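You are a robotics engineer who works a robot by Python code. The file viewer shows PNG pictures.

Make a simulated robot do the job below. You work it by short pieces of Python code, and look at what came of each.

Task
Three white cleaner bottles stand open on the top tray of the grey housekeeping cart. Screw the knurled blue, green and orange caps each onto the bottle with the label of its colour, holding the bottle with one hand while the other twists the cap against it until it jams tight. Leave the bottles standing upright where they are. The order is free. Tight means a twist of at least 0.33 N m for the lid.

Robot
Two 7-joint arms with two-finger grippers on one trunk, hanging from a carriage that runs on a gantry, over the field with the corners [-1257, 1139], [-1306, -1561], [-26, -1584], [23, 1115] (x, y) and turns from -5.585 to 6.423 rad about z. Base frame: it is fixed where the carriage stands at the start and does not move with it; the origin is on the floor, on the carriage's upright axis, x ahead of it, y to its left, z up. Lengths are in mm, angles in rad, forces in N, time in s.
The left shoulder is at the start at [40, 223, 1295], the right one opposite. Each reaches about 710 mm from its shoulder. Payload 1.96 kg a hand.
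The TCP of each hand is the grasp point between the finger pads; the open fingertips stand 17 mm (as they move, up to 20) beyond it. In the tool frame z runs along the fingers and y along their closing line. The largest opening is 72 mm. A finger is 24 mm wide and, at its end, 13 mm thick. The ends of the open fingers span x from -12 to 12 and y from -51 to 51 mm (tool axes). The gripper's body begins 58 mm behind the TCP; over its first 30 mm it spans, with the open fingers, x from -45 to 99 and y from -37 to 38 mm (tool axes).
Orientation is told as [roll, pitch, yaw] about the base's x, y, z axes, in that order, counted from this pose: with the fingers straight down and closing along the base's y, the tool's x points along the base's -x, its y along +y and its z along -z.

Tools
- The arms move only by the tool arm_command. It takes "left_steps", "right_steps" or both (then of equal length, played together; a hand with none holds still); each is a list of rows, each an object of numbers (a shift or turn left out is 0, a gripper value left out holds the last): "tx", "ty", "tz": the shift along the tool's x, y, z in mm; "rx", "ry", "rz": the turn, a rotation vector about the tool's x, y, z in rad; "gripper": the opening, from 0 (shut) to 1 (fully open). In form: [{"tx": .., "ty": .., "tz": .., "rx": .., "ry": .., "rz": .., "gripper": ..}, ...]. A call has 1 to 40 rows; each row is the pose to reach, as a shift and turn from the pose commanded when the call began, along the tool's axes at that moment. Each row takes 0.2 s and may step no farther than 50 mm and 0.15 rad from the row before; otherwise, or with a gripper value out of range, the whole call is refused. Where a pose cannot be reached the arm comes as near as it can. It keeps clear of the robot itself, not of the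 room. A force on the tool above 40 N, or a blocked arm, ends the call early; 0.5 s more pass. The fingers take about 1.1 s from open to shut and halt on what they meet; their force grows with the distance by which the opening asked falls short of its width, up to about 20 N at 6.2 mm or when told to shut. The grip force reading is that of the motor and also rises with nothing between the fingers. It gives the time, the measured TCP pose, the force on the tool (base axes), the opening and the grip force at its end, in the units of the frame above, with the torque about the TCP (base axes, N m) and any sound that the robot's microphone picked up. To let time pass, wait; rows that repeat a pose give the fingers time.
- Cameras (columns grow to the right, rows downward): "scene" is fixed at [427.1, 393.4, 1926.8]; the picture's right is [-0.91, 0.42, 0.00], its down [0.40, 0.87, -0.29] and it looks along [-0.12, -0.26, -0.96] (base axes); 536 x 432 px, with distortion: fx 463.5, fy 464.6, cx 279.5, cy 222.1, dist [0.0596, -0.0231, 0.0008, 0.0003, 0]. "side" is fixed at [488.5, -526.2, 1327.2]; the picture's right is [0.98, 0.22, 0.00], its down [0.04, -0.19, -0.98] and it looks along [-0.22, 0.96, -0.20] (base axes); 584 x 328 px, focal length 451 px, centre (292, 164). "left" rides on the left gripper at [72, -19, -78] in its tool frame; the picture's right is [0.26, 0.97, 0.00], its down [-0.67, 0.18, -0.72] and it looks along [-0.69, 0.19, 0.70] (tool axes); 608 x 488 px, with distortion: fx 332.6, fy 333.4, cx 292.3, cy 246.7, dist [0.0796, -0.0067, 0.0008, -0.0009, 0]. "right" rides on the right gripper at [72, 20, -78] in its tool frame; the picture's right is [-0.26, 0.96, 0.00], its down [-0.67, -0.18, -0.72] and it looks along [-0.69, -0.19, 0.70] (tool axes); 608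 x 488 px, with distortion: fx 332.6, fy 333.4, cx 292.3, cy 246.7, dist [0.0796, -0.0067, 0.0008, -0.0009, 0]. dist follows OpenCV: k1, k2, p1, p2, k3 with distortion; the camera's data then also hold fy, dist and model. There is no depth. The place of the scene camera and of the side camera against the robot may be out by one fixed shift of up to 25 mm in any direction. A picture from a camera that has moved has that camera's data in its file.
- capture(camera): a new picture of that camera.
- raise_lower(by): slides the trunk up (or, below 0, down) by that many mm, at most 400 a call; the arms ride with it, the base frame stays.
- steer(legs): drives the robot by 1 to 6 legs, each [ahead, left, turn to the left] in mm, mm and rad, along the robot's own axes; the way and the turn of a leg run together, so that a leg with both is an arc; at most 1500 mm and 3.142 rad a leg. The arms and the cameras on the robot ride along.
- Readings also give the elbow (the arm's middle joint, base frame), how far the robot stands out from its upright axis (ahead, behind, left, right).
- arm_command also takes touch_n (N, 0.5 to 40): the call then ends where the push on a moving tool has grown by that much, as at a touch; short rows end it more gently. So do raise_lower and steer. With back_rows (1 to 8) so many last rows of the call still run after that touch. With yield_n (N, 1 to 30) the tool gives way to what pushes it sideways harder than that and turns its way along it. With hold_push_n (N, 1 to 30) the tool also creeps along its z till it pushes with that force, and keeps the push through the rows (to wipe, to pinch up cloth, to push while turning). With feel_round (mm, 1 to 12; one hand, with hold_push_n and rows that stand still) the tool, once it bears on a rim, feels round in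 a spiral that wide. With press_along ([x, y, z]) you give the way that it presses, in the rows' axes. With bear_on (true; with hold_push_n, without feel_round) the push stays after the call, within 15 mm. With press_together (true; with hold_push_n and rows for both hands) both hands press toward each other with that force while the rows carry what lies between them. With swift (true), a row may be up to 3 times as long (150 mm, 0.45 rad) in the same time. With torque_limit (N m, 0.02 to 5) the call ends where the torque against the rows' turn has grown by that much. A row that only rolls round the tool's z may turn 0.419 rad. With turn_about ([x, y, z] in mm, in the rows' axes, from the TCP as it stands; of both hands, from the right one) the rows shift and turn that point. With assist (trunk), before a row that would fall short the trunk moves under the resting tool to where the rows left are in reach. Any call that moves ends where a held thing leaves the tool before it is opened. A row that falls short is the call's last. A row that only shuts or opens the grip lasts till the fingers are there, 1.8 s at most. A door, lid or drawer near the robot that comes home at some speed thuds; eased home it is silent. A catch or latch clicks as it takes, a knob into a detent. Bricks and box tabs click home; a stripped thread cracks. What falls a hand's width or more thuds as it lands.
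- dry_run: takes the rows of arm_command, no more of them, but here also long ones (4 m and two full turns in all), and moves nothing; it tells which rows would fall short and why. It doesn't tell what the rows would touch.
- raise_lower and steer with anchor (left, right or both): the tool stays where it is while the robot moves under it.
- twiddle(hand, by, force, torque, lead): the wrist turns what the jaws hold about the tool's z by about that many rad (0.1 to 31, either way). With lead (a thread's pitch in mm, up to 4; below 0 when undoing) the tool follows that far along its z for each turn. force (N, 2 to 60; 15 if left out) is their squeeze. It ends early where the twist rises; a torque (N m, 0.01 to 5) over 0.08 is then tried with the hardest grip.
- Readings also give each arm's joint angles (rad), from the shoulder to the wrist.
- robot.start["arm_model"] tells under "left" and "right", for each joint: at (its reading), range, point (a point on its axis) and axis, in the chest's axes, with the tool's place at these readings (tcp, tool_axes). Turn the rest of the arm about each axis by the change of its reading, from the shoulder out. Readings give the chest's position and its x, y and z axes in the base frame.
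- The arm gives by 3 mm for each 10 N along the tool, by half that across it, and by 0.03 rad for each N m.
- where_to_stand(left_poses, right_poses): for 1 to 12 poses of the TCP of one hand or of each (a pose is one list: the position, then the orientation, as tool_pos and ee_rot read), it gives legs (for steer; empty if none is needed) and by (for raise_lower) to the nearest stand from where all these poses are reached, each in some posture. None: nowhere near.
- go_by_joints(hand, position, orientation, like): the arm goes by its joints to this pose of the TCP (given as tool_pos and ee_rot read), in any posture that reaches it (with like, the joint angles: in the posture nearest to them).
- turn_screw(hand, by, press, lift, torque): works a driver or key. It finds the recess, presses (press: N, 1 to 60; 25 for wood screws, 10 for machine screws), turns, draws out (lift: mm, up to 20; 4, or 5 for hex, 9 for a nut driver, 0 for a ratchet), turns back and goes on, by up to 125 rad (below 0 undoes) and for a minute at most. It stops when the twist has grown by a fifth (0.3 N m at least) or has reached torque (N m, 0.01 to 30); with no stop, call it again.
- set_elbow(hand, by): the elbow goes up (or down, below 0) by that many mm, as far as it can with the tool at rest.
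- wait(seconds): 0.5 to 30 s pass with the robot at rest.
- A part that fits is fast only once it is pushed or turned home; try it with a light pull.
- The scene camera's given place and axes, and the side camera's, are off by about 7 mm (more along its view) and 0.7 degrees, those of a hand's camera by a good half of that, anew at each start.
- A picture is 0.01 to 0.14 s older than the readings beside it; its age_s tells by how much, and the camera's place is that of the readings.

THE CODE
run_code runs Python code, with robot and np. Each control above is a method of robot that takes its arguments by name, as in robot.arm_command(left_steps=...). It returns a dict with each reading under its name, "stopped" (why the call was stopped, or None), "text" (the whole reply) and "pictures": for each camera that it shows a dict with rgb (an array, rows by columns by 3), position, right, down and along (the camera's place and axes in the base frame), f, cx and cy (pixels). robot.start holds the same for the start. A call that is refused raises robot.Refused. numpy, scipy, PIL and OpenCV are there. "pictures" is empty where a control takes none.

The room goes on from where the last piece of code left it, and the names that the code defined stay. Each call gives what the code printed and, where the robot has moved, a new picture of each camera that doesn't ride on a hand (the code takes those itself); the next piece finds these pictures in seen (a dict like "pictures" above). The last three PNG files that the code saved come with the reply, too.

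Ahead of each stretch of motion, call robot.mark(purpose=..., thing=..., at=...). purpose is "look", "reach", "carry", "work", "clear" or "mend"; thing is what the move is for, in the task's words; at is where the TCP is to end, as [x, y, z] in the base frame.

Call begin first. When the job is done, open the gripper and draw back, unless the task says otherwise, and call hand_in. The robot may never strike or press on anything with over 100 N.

Request:
begin()

```text
The code runs in /workdir/runs/start0.
time_s: 0.0
left_tool_pos: [259.2, 391.7, 1293.7]
left_ee_rot: [0.001, -0.001, 0.0]
left_ft_force: [0.0, -0.7, -0.6]
left_torque: [0.01, 0.02, -0.02]
left_gripper_width: 71.9
left_grip_force: 0.0
left_joint angles: [2.96, -0.201, -0.99, 2.023, -0.62, -1.108, -0.412]
left_elbow: [100.5, 192.8, 1548.5]
right_tool_pos: [368.7, 7.1, 1367.9]
right_ee_rot: [0.0, 0.001, 0.0]
right_ft_force: [-0.2, 0.2, -0.1]
right_torque: [0.0, -0.04, 0.02]
right_gripper_width: 71.8
right_grip_force: 0.1
right_joint angles: [2.805, -0.25, 0.648, 1.189, 0.396, -1.534, 0.29]
right_elbow: [143.9, -142.2, 1523.6]
trunk travel left (down, up): [-698.0, 142.0]
robot x, y, heading: [0.4, -0.2, 0.003]
stands out: [413.0, 94.0, 443.0, 285.0]
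chest position: [-0.4, 0.1, 1294.9]
chest axes: [[1.0, 0.0, 0.0], [0.0, 1.0, 0.0], [0.0, 0.0, 1.0]]
at 0 s; pictures: scene, side
```

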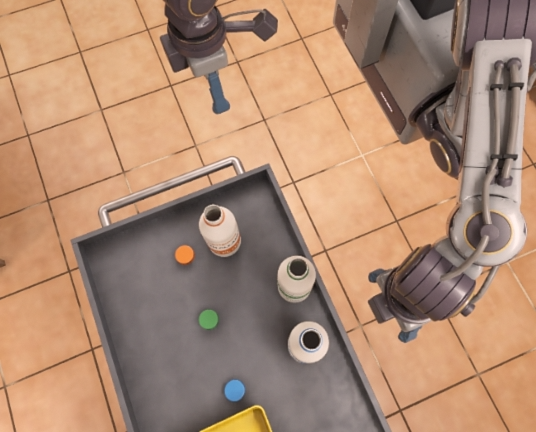

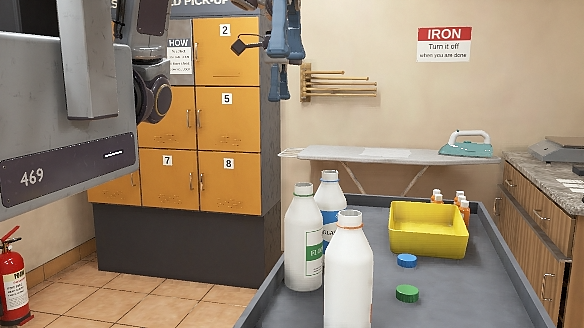

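```python
import cv2, json
from PIL import Image
s=robot.start
print(s.keys())
for k,v in s.items():
    if k not in('pictures','text'): print(k,v)
for k,p in s['pictures'].items():
    print(k,{a:b for a,b in p.items() if a!='rgb'})
P={}
for c in ['scene','side','left','right']:
    r=robot.capture(camera=c); P[c]=r['pictures'][c]
    print(c,{a:b for a,b in P[c].items() if a!='rgb'})
def up(p,name,box=None,k=3):
    im=Image.fromarray(np.asarray(p['rgb']).astype(np.uint8))
    if box: im=im.crop(box)
    im=im.resize((int(im.width*k),int(im.height*k)),Image.LANCZOS); im.save(name)
up(P['scene'],'a.png',(140,170,380,432),4)
up(P['side'],'b.png',(240,150,480,328),5)
im=np.hstack([P['left']['rgb'],P['right']['rgb']]); Image.fromarray(im).save('c.png')
```

```text
dict_keys(['stopped', 'text', 'time_s', 'left_tool_pos', 'left_ee_rot', 'left_ft_force', 'left_torque', 'left_gripper_width', 'left_grip_force', 'left_joint angles', 'left_elbow', 'right_tool_pos', 'right_ee_rot', 'right_ft_force', 'right_torque', 'right_gripper_width', 'right_grip_force', 'right_joint angles', 'right_elbow', 'trunk travel left (down, up)', 'robot x, y, heading', 'stands out', 'chest position', 'chest axes', 'pictures', 'arm_model'])
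stopped None
time_s 0.0
left_tool_pos [259.2, 391.7, 1293.7]
left_ee_rot [0.001, -0.001, 0.0]
left_ft_force [0.0, -0.7, -0.6]
left_torque [0.01, 0.02, -0.02]
left_gripper_width 71.9
left_grip_force 0.0
left_joint angles [2.96, -0.201, -0.99, 2.023, -0.62, -1.108, -0.412]
left_elbow [100.5, 192.8, 1548.5]
right_tool_pos [368.7, 7.1, 1367.9]
right_ee_rot [0.0, 0.001, 0.0]
right_ft_force [-0.2, 0.2, -0.1]
right_torque [0.0, -0.04, 0.02]
right_gripper_width 71.8
right_grip_force 0.1
right_joint angles [2.805, -0.25, 0.648, 1.189, 0.396, -1.534, 0.29]
right_elbow [143.9, -142.2, 1523.6]
trunk travel left (down, up) [-698.0, 142.0]
robot x, y, heading [0.4, -0.2, 0.003]
stands out [413.0, 94.0, 443.0, 285.0]
chest position [-0.4, 0.1, 1294.9]
chest axes [[1.0, 0.0, 0.0], [0.0, 1.0, 0.0], [0.0, 0.0, 1.0]]
arm_model {'left': {'at': [2.96008, -0.20036, -0.98908, 2.02266, -0.61889, -1.10898, -0.41207], 'range': [[-1.15192, 2.96706], [-0.40143, 2.56563], [-2.56563, 2.56563], [0.03491, 2.51327], [-1.46608, 1.46608], [-2.00713, 2.00713], [-3.00197, 3.00197]], 'point': [[40.0, 157.9, 0.0], [40.0, 222.7, 0.0], [53.8, 207.1, 75.4], [101.9, 193.5, 253.0], [202.2, 366.5, 203.8], [259.1, 391.4, 172.9], [259.1, 391.4, 117.9]], 'axis': [[0.0, -1.0, 0.0], [-0.9836, 0.0, 0.1805], [-0.1769, 0.1991, -0.9639], [-0.8021, 0.5384, 0.2585], [0.4082, 0.1784, 0.8953], [0.4005, -0.9163, 0.0], [-0.0001, -0.0001, 1.0]], 'slides': [False, False, False, False, False, False, False], 'tcp': [259.2, 391.4, -0.1], 'tool_axes': [[-1.0, 0.0001, -0.0001], [0.0001, 1.0, 0.0001], [0.0001, 0.0001, -1.0]]}, 'right': {'at': [2.80457, -0.24871, 0.64734, 1.18874, 0.39689, -1.53449, 0.29042], 'range': [[-1.15192, 2.96706], [-0.40143, 2.56563], [-2.56563, 2.56563], [0.03491, 2.51327], [-1.46608, 1.46608], [-2.00713, 2.00713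], [-3.00197, 3.00197]], 'point': [[40.0, -157.9, 0.0], [40.0, -222.7, 0.0], [65.1, -203.4, 71.5], [143.0, -142.3, 227.2], [301.6, -12.6, 248.0], [368.1, 7.2, 245.5], [368.1, 7.2, 190.5]], 'axis': [[0.0, -1.0, 0.0], [0.9438, 0.0, -0.3306], [0.3205, 0.2462, 0.9147], [-0.6341, 0.7732, 0.014], [-0.0349, -0.0105, -0.9993], [0.2862, -0.9582, 0.0001], [-0.0001, -0.0001, -1.0]], 'slides': [False, False, False, False, False, False, False], 'tcp': [368.0, 7.2, 72.5], 'tool_axes': [[-1.0, 0.0002, 0.0001], [0.0002, 1.0, -0.0001], [-0.0001, -0.0001, -1.0]]}}
scene {'position': array([ 427.1,  393.4, 1926.8]), 'right': array([-0.9083,  0.4183,  0.    ]), 'down': array([ 0.4009,  0.8705, -0.2855]), 'along': array([-0.1194, -0.2593, -0.9584]), 'f': 463.5, 'cx': 279.5, 'cy': 222.1, 'fy': 464.6, 'dist': array([ 0.0596, -0.0231,  0.0008,  0.0003,  0.    ]), 'model': 'radial', 'age_s': 0.061}
right {'position': array([ 296.6,   26.7, 1443.5]), 'right': array([ 2.625e-01,  9.649e-01, -2.000e-04]), 'down': array([ 0.6752, -0.1835,  0.7145]), 'along': array([ 0.6894, -0.1876, -0.6996]), 'f': 332.6, 'cx': 292.3, 'cy': 246.7, 'fy': 333.4, 'dist': array([ 0.0796, -0.0067,  0.0008, -0.0009,  0.    ]), 'model': 'radial', 'age_s': 0.036}
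left {'position': array([ 186.7,  371. , 1373.3]), 'right': array([-0.261 ,  0.9653, -0.001 ]), 'down': array([0.6747, 0.1832, 0.715 ]), 'along': array([ 0.6904,  0.186 , -0.6991]), 'f': 332.6, 'cx': 292.3, 'cy': 246.7, 'fy': 333.4, 'dist': array([ 0.0796, -0.0067,  0.0008, -0.0009,  0.    ]), 'model': 'radial', 'age_s': 0.041}
side {'position': array([ 488.5, -526.2, 1327.2]), 'right': array([0.9754, 0.2205, 0.    ]), 'down': array([ 0.0431, -0.1907, -0.9807]), 'along': array([-0.2162,  0.9566, -0.1955]), 'f': 450.6, 'cx': 292.0, 'cy': 164.0, 'age_s': 0.116}
scene {'position': array([ 427.1,  393.4, 1926.8]), 'right': array([-0.9083,  0.4183,  0.    ]), 'down': array([ 0.4009,  0.8705, -0.2855]), 'along': array([-0.1194, -0.2593, -0.9584]), 'f': 463.5, 'cx': 279.5, 'cy': 222.1, 'fy': 464.6, 'dist': array([ 0.0596, -0.0231,  0.0008,  0.0003,  0.    ]), 'model': 'radial', 'age_s': 0.061}
side {'position': array([ 488.5, -526.2, 1327.2]), 'right': array([0.9754, 0.2205, 0.    ]), 'down': array([ 0.0431, -0.1907, -0.9807]), 'along': array([-0.2162,  0.9566, -0.1955]), 'f': 450.6, 'cx': 292.0, 'cy': 164.0, 'age_s': 0.116}
left {'position': array([ 186.7,  371. , 1373.3]), 'right': array([-0.261 ,  0.9653, -0.001 ]), 'down': array([0.6747, 0.1832, 0.715 ]), 'along': array([ 0.6904,  0.186 , -0.6991]), 'f': 332.6, 'cx': 292.3, 'cy': 246.7, 'fy': 333.4, 'dist': array([ 0.0796, -0.0067,  0.0008, -0.0009,  0.    ]), 'model': 'radial', 'age_s': 0.041}
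right {'position': array([ 296.6,   26.7, 1443.5]), 'right': array([ 2.625e-01,  9.649e-01, -2.000e-04]), 'down': array([ 0.6752, -0.1835,  0.7145]), 'along': array([ 0.6894, -0.1876, -0.6996]), 'f': 332.6, 'cx': 292.3, 'cy': 246.7, 'fy': 333.4, 'dist': array([ 0.0796, -0.0067,  0.0008, -0.0009,  0.    ]), 'model': 'radial', 'age_s': 0.036}
at 0 s; pictures: a.png, b.png, c.png
```

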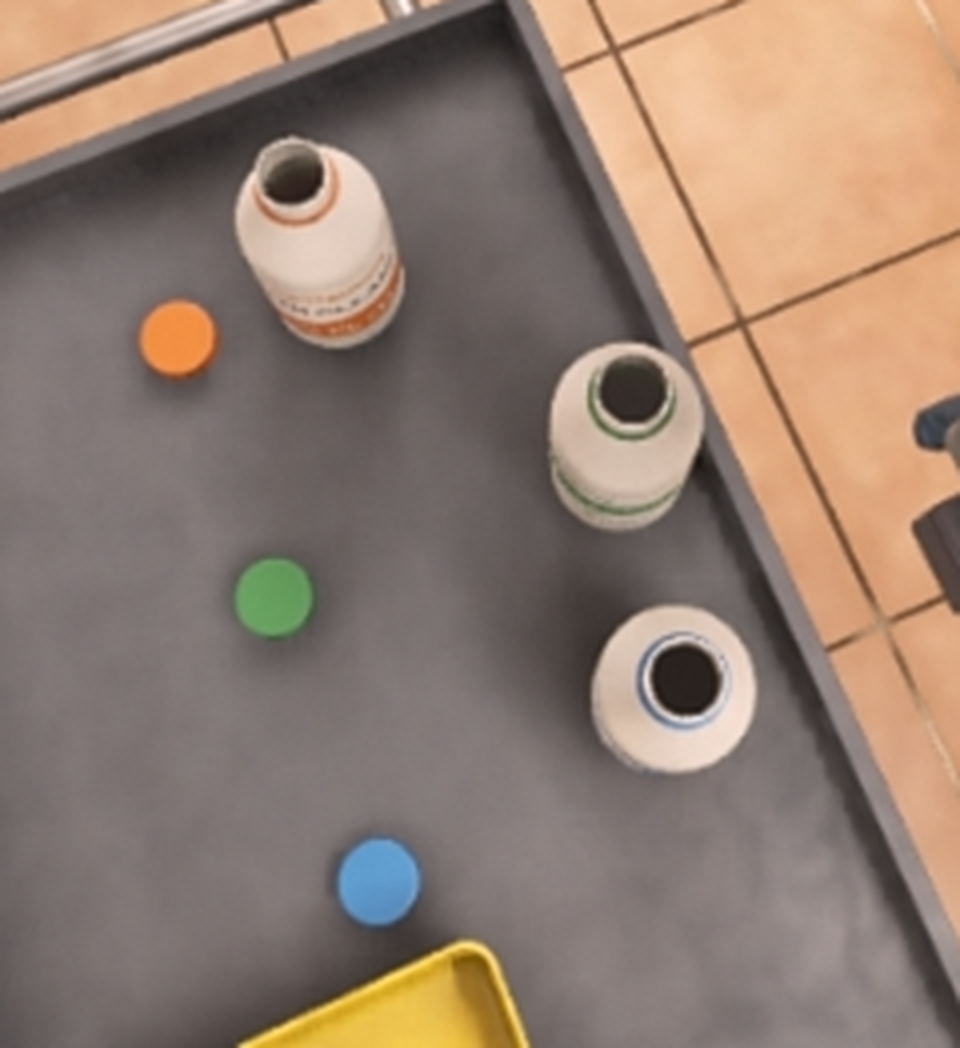

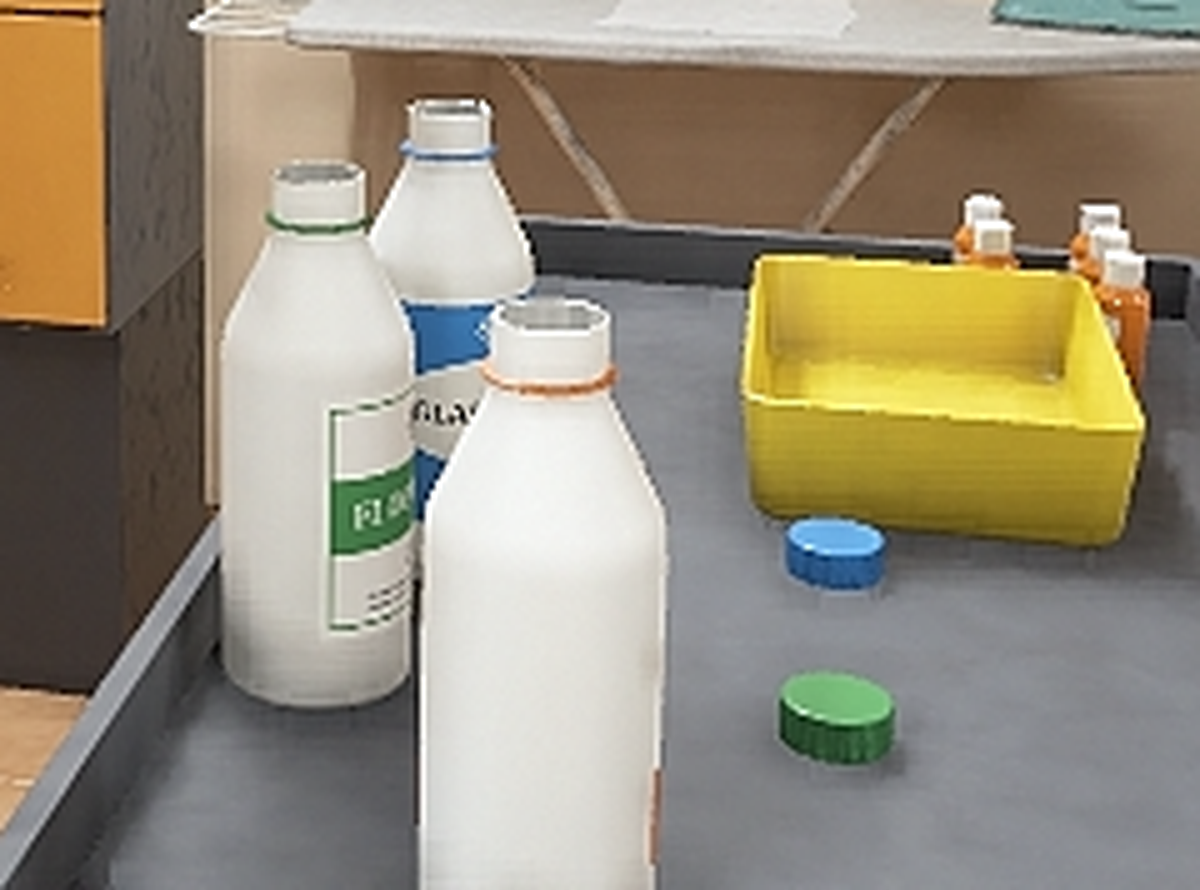

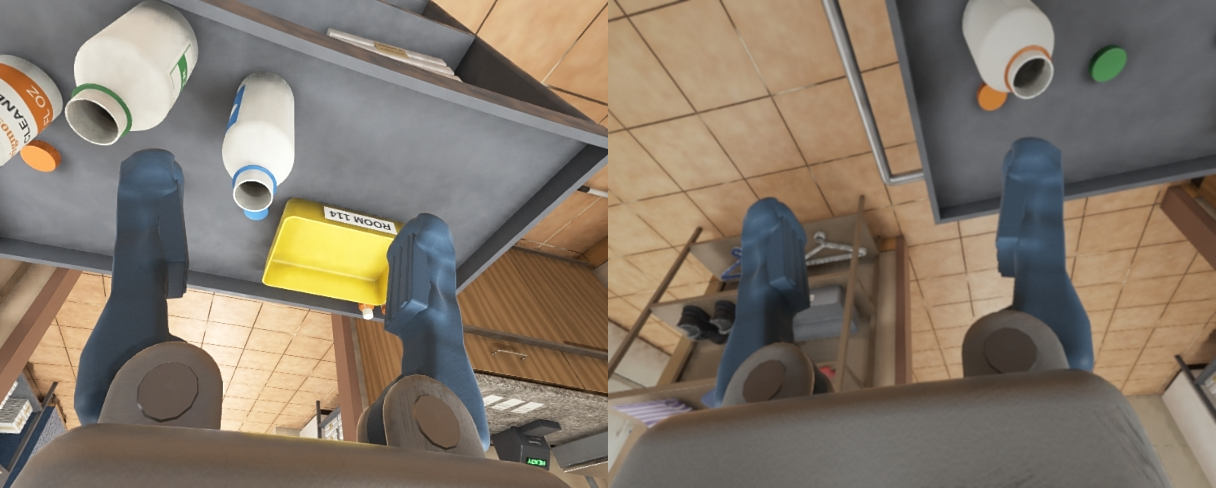

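```python
up(P['left'],'a.png',(0,0,320,240),4)
up(P['right'],'b.png',(320,0,608,140),4)
up(P['side'],'c.png',(270,160,390,328),7)
```

```text
at 0 s; pictures: a.png, b.png, c.png
```

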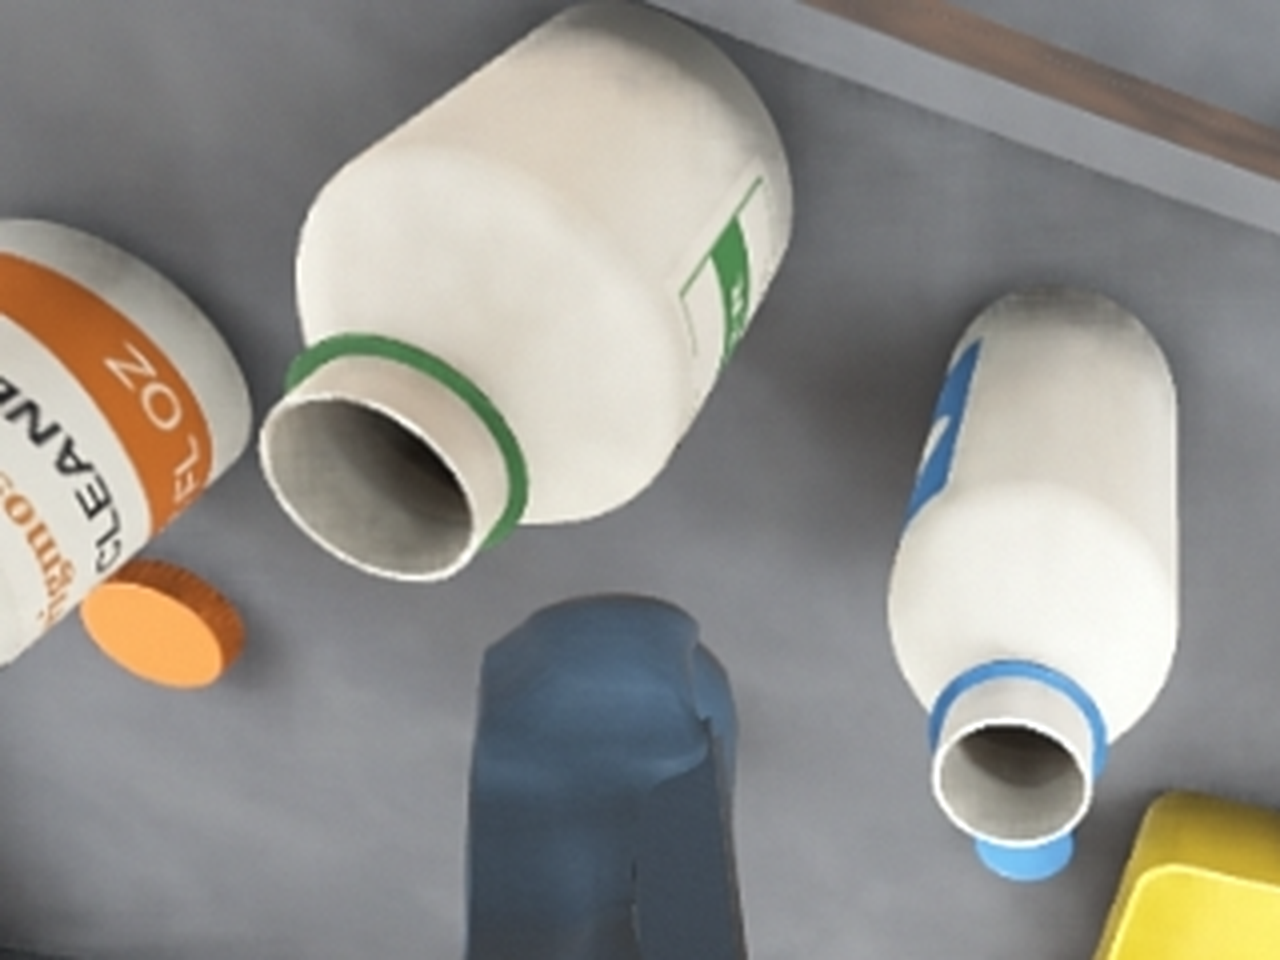

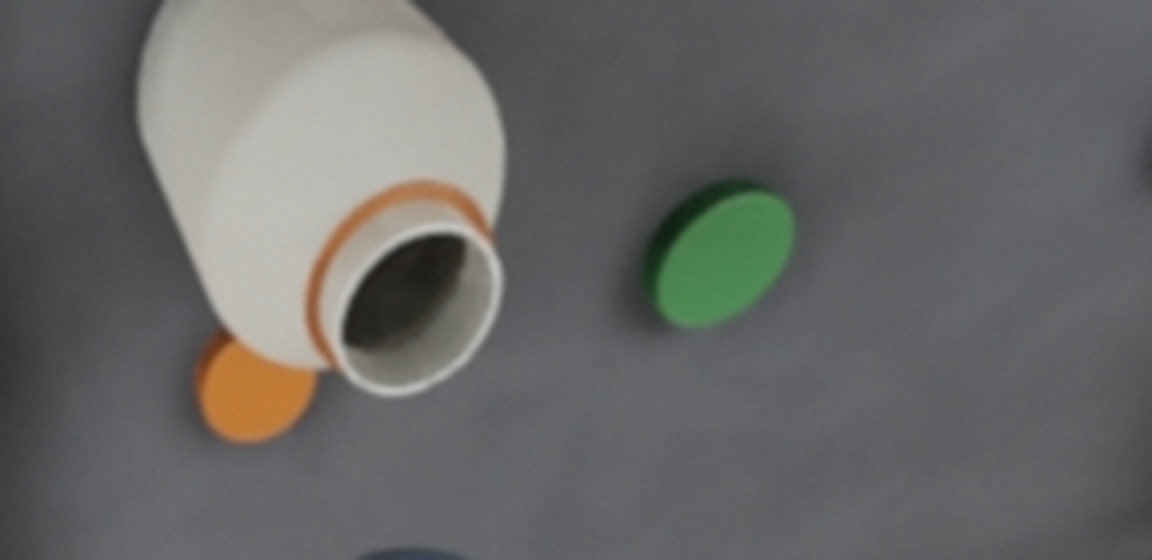

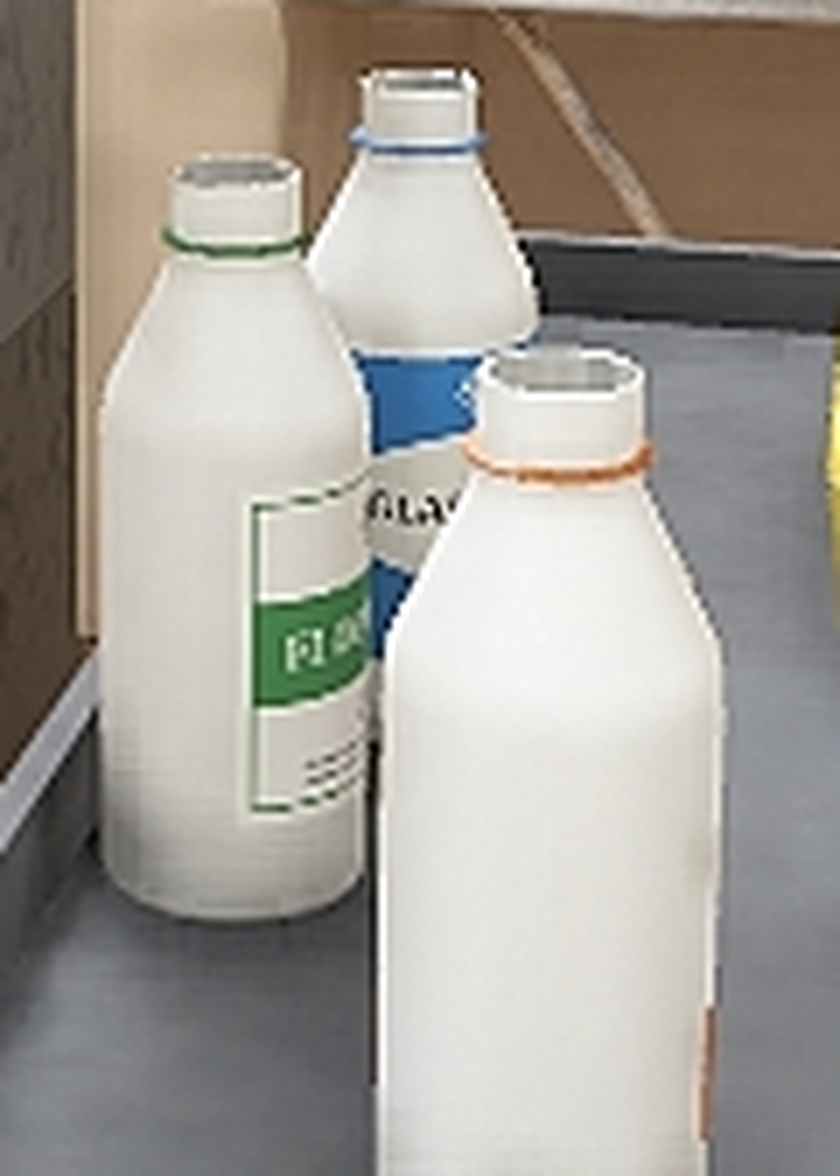

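```python
from scipy.spatial.transform import Rotation as Rot
from scipy.optimize import least_squares
def camR(p): 
    M=np.array([p['right'],p['down'],p['along']],float); u,_,vt=np.linalg.svd(M); return u@vt
def proj(p,X,dp=np.zeros(3),dr=np.zeros(3)):
    X=np.atleast_2d(X).astype(float)
    c=(X-(np.array(p['position'])+dp))@camR(p).T
    c=Rot.from_rotvec(dr).apply(c)
    x=c[:,0]/c[:,2]; y=c[:,1]/c[:,2]
    if 'dist' in p:
        k1,k2,p1,p2,k3=p['dist']; r2=x*x+y*y; g=1+k1*r2+k2*r2*r2+k3*r2**3
        x,y=x*g+2*p1*x*y+p2*(r2+2*x*x), y*g+p1*(r2+2*y*y)+2*p2*x*y
    return np.c_[p['f']*x+p['cx'],p.get('fy',p['f'])*y+p['cy']]
def ray(p,uv,dr=np.zeros(3)):
    K=np.array([[p['f'],0,p['cx']],[0,p.get('fy',p['f']),p['cy']],[0,0,1]])
    n=cv2.undistortPoints(np.array([[uv]],float),K,np.array(p.get('dist',np.zeros(5)),float))[0,0]
    d=camR(p).T@Rot.from_rotvec(-np.array(dr)).apply([n[0],n[1],1]); return d/np.linalg.norm(d)
def onz(p,uv,z,dp=np.zeros(3),dr=np.zeros(3)):
    d=ray(p,uv,dr); o=np.array(p['position'])+dp; return o+d*(z-o[2])/d[2]
def z_(o,k,u,v): return (o[0]+u/k,o[1]+v/k)
obs=[]
for n,u,v in [('No',291,172),('Ng',635,386),('Nb',686,679),('Co',177,338),('Cg',273,597),('Cb',378,882)]: obs.append(('scene',n,z_((140,170),4,u,v)))
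for n,u,v in [('Cb',836,539),('Cg',837,697)]: obs.append(('side',n,z_((240,150),5,u,v)))
for n,u,v in [('Nb',421,80),('Ng',237,173),('No',562,373)]: obs.append(('side',n,z_((270,160),7,u,v)))
for n,u,v in [('Ng',369,486),('Nb',1012,783),('Co',153,633),('Cb',1023,848)]: obs.append(('left',n,z_((0,0),4,u,v)))
for n,u,v in [('No',419,310),('Cg',724,258),('Co',258,387)]: obs.append(('right',n,z_((320,0),4,u,v)))
names=['No','Ng','Nb','Co','Cg','Cb']; cams=['scene','side','left','right']
def unpack(x):
    pts={n:x[3*i:3*i+3] for i,n in enumerate(names)}; o=18
    sh=x[o:o+3]; o+=3; C={}
    for c in cams:
        C[c]=(x[o:o+3]+(sh if c in('scene','side') else 0),x[o+3:o+6]); o+=6
    return pts,sh,C
def res(x):
    pts,sh,C=unpack(x); r=[]
    for c,n,uv in obs: r+=list((proj(P[c],pts[n],*C[c])[0]-uv)/0.5)
    r+=list(sh/12); o=21
    for c in cams:
        f=1 if c in('scene','side') else .55
        r+=list(x[o:o+3]/(4.5*f))+list(x[o+3:o+6]/(0.0075*f)); o+=6
    return np.array(r)
x0=np.r_[np.tile([450,250,1100.],6),np.zeros(27)]
so=least_squares(res,x0,x_scale='jac'); pts,sh,C=unpack(so.x)
cov=np.linalg.inv(so.jac.T@so.jac); sd=np.sqrt(np.diag(cov))
np.set_printoptions(precision=3,suppress=True,linewidth=150)
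for i,n in enumerate(names): print(n,pts[n],sd[3*i:3*i+3])
print(sh,C,so.cost)
def depth(c,X): return (np.array(X)-P[c]['position']-C[c][0])@P[c]['along']
for n,w,wb,dz in [('Nb',114,236,60),('Ng',130,266,60),('No',168,340,60)]:
    print(n,'neck',w/7*depth('side',pts[n])/450.6,'body',wb/7*depth('side',pts[n]-[0,0,dz])/450.6)
for n,w in [('Co',77),('Cg',78),('Cb',82)]: print(n,w/4*depth('scene',pts[n])/463.5)
for n,w in [('Cb',100),('Cg',116)]: print(n,w/5*depth('side',pts[n])/450.6)
```

```text
No [ 431.188  110.112 1138.143] [2.424 2.103 3.206]
Ng [ 331.658  263.585 1138.499] [2.274 2.097 3.321]
Nb [ 363.995  383.315 1138.816] [2.443 2.291 3.432]
Co [521.528 105.234 955.737] [3.067 2.351 4.589]
Cg [525.283 253.97  955.966] [2.998 2.521 4.122]
Cb [530.339 403.476 957.46 ] [3.182 2.776 4.423]
[-0.864  0.404  8.83 ] {'scene': (array([1.5  , 2.105, 8.359]), array([-0.005,  0.001,  0.001])), 'side': (array([-3.349, -1.24 , 10.543]), array([ 0.   , -0.004,  0.002])), 'left': (array([ 0.579, -1.086, -1.928]), array([-0.004, -0.004,  0.003])), 'right': (array([-0.542,  1.069,  1.553]), array([ 0.002, -0.003, -0.006]))} 11.232968442930593
Nb neck 33.84044309079833 body 70.93330296694656
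Ng neck 34.16018542645502 body 70.88620917649507
No neck 35.18353450297484 body 72.46918156735144
Co 41.65015729118601
Cg 40.54040468243331
Cb 40.814748275690484
Cb 42.39191237437683
Cg 41.88239983482723
at 0 s; pictures: none, as the robot has not moved
```

```python
from scipy.ndimage import map_coordinates
def circ(c,r,n=72):
    a=np.linspace(0,2*np.pi,n,endpoint=False); return np.c_[c[0]+r*np.cos(a),c[1]+r*np.sin(a),np.full(n,c[2])]
def overlay(p,curves,name,box=None,k=4,cc=(np.zeros(3),np.zeros(3))):
    rgb=np.asarray(p['rgb']).astype(np.uint8)
    if box is None: box=(0,0,rgb.shape[1],rgb.shape[0])
    im=Image.fromarray(rgb).crop(box); im=np.array(im.resize((int(im.width*k),int(im.height*k)),Image.BICUBIC))
    for cv in curves:
        uv=(proj(p,cv,*cc)-box[:2])*k
        for u,v in uv:
            if abs(u)<1e4 and abs(v)<1e4: cv2.circle(im,(int(u),int(v)),1,(255,0,0),-1)
    Image.fromarray(im).save(name)
def bottle(N,R=33.5):
    return [circ(N,16.5),circ(N-[0,0,18],19),circ(N-[0,0,62],R),circ(N-[0,0,130],R),circ(N-[0,0,195],R)]
cur=sum([bottle(pts[n]) for n in ['No','Ng','Nb']],[])+[circ(pts[n]-[0,0,d],20) for n in ['Co','Cg','Cb'] for d in (0,16)]
overlay(P['left'],cur,'a.png',(0,0,320,240),4,C['left'])
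overlay(P['right'],cur,'b.png',(320,0,608,140),4,C['right'])
overlay(P['side'],cur,'c.png',(270,160,440,328),7,C['side'])
# tangent distance of silhouette rays
def tang(c,uv,N):
    d=ray(P[c],uv,C[c][1]); o=P[c]['position']+C[c][0]; e=d[:2]/np.linalg.norm(d[:2]); w=N[:2]-o[:2]
    return round(e[0]*w[1]-e[1]*w[0],2), round(o[2]+d[2]*(w@e)/np.linalg.norm(d[:2]),1)
for u,v in [(1178,450),(1178,580),(945,380),(905,520),(932,775),(1092,780)]: print('b',tang('left',(u/4,v/4),pts['Nb']))
for u,v in [(500,55),(360,156),(760,307),(690,432),(275,410),(470,558)]: print('g',tang('left',(u/4,v/4),pts['Ng']))
# tray corners
for uv in [(269,165),(72,240),(389,431),(128,431)]: print(onz(P['scene'],uv,975,*C['scene']))
for uv in [(259,406),(201,431),(271,431)]: print(onz(P['scene'],uv,1000,*C['scene']))
```

```text
b (np.float64(-36.46), np.float64(976.7))
b (np.float64(-36.14), np.float64(1052.6))
b (np.float64(35.55), np.float64(960.7))
b (np.float64(35.82), np.float64(1048.0))
b (np.float64(16.74), np.float64(1142.2))
b (np.float64(-17.12), np.float64(1135.1))
g (np.float64(34.67), np.float64(986.9))
g (np.float64(34.61), np.float64(1067.1))
g (np.float64(-37.9), np.float64(978.7))
g (np.float64(-37.86), np.float64(1057.3))
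g (np.float64(15.66), np.float64(1139.9))
g (np.float64(-17.79), np.float64(1139.0))
[272.955  -0.664 975.   ]
[723.122 -16.731 975.   ]
[290.868 588.854 975.   ]
[736.455 383.655 975.   ]
[ 494.46   446.894 1000.   ]
[ 607.942  440.597 1000.   ]
[ 491.407  494.558 1000.   ]
at 0 s; pictures: a.png, b.png, c.png
```

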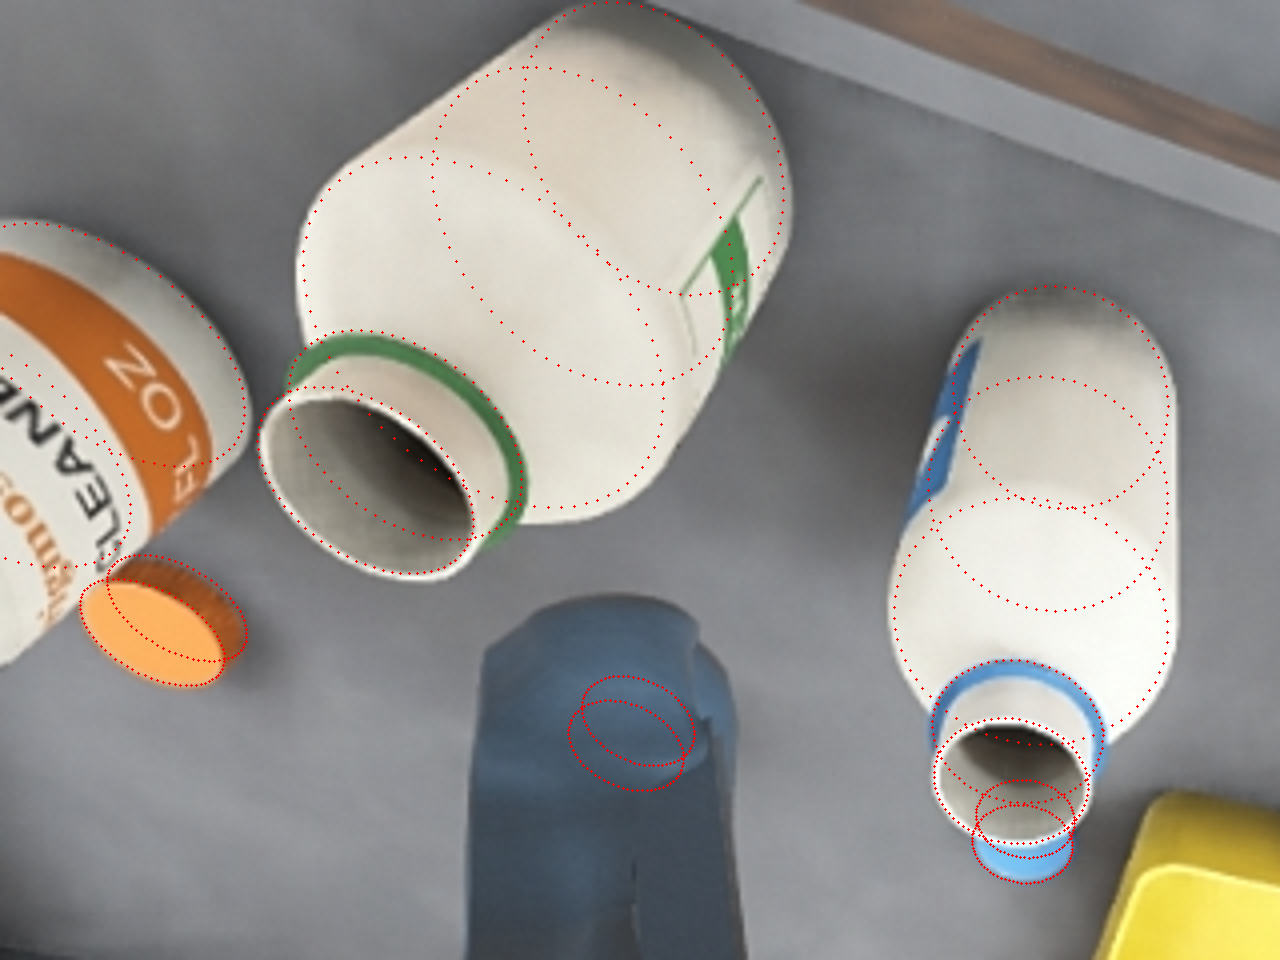

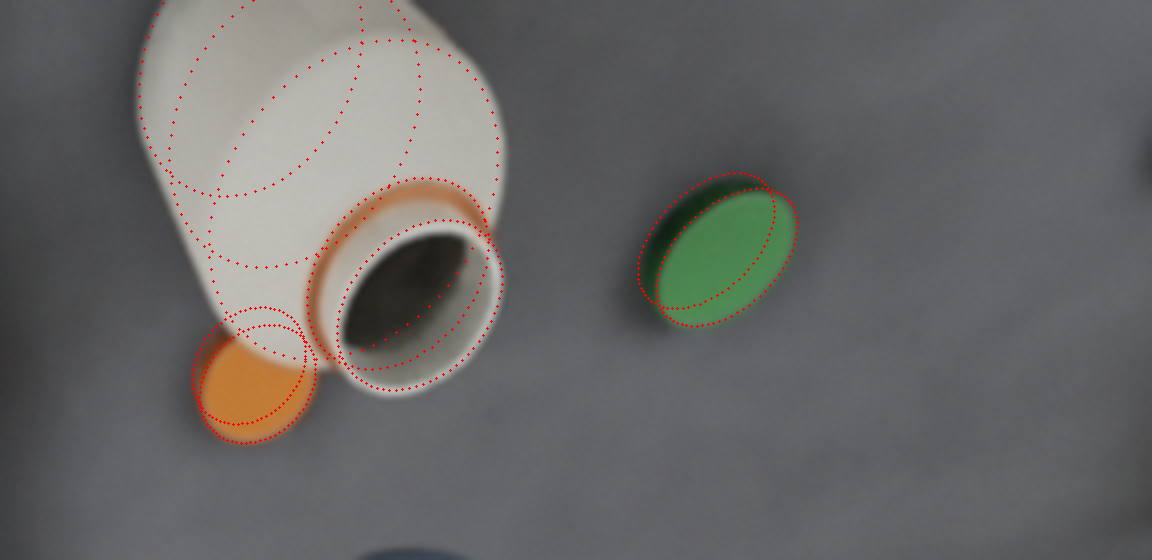

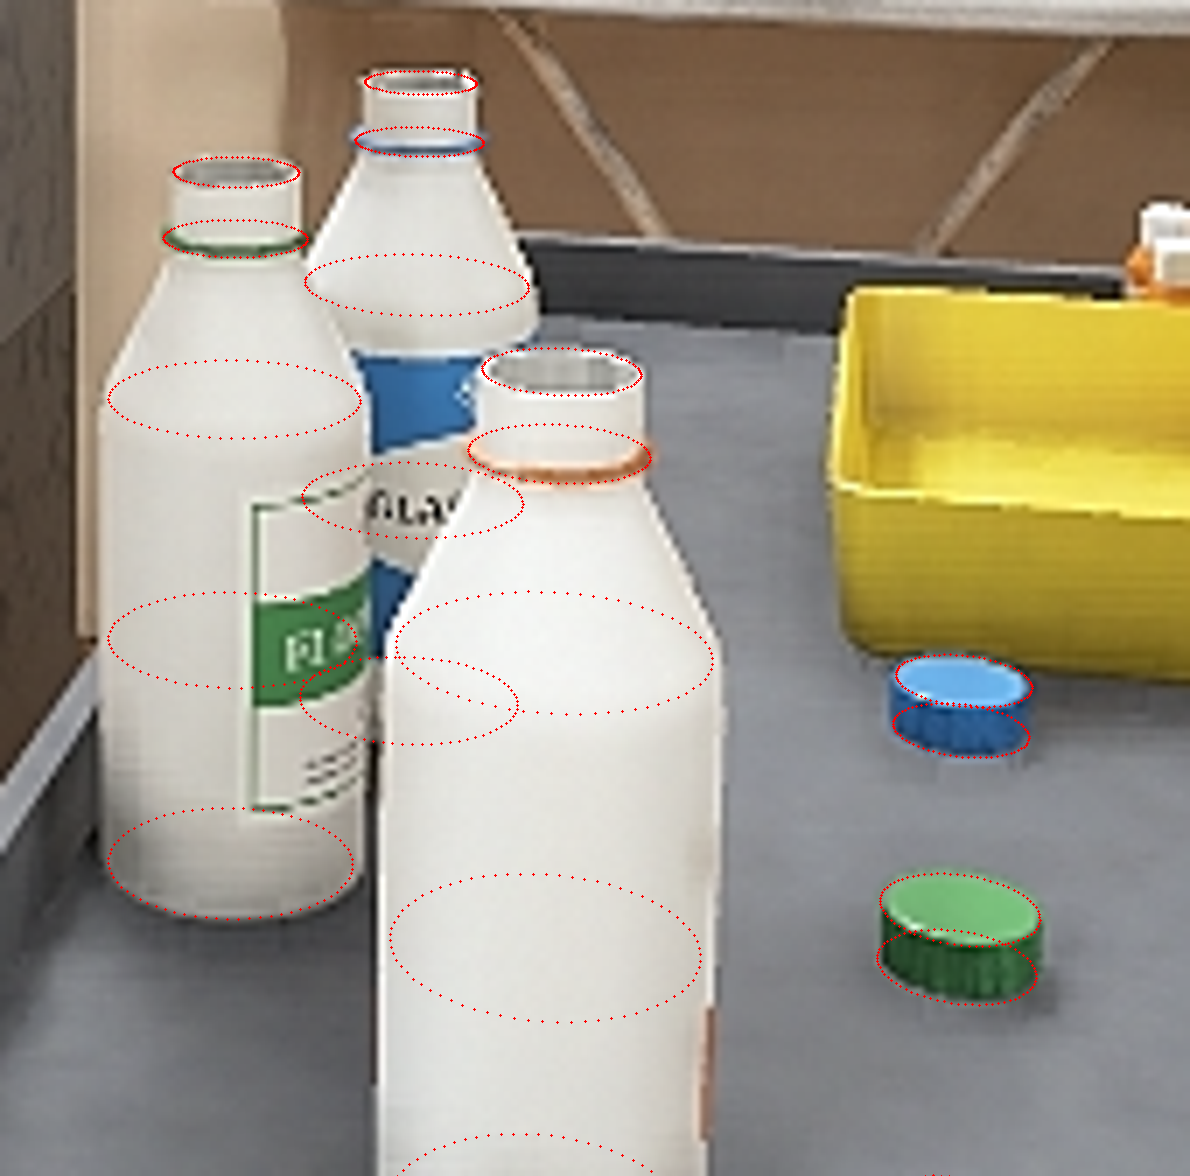

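```python
up(P['left'],'a.png',(50,130,530,470),2.6)
up(P['scene'],'b.png',(130,0,536,360),3)
up(P['side'],'c.png',(90,0,330,140),5)
# camera in tool frame
def poseR(rpy): return Rot.from_euler('xyz',rpy).as_matrix()@np.diag([-1.,1,-1])
Rl=poseR(s['left_ee_rot']); tl=np.array(s['left_tool_pos'])
o=Rl.T@(P['left']['position']-tl); print(o)
for uv in [(186,297),(183,200),(168,297),(160,180),(120,170),(150,150),(168,392),(428,420),(410,302),(420,240),(425,308),(448,230),(430,213)]:
    d=Rl.T@ray(P['left'],uv); print(uv,o+d*(12-o[0])/d[0],o+d*(0-o[0])/d[0])
for uv in [(386,320),(389,250)]:
    d=Rl.T@ray(P['left'],uv); print(uv,o+d*(-12-o[0])/d[0])
```

```text
[ 72.42  -20.62  -79.693]
(186, 297) [ 12.    -27.023 -38.66 ] [  0.    -28.295 -30.51 ]
(183, 200) [ 12.    -34.3    -8.832] [  0.    -37.017   5.242]
(168, 297) [ 12.    -30.385 -39.264] [  0.    -32.325 -31.234]
(160, 180) [ 12.    -41.621  -2.635] [  0.    -45.792  12.669]
(120, 170) [ 12.    -51.655  -2.142] [  0.    -57.818  13.26 ]
(150, 150) [ 12.    -47.659  10.14 ] [  0.    -53.029  27.982]
(168, 392) [ 12.    -25.589 -57.361] [  0.    -26.576 -52.925]
(428, 420) [ 12.     22.422 -57.451] [  0.     30.971 -53.033]
(410, 302) [ 12.     26.531 -29.965] [  0.     35.896 -20.088]
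(420, 240) [12.   36.81 -4.83] [ 0.    48.216 10.039]
(425, 308) [ 12.     30.358 -31.028] [  0.     40.483 -21.363]
(448, 230) [12.    49.41   3.292] [ 0.    63.318 19.774]
(430, 213) [12.    45.203 10.799] [ 0.    58.276 28.771]
(386, 320) [-12.     34.059 -19.455]
(389, 250) [-12.     42.758  14.607]
at 0 s; pictures: a.png, b.png, c.png
```

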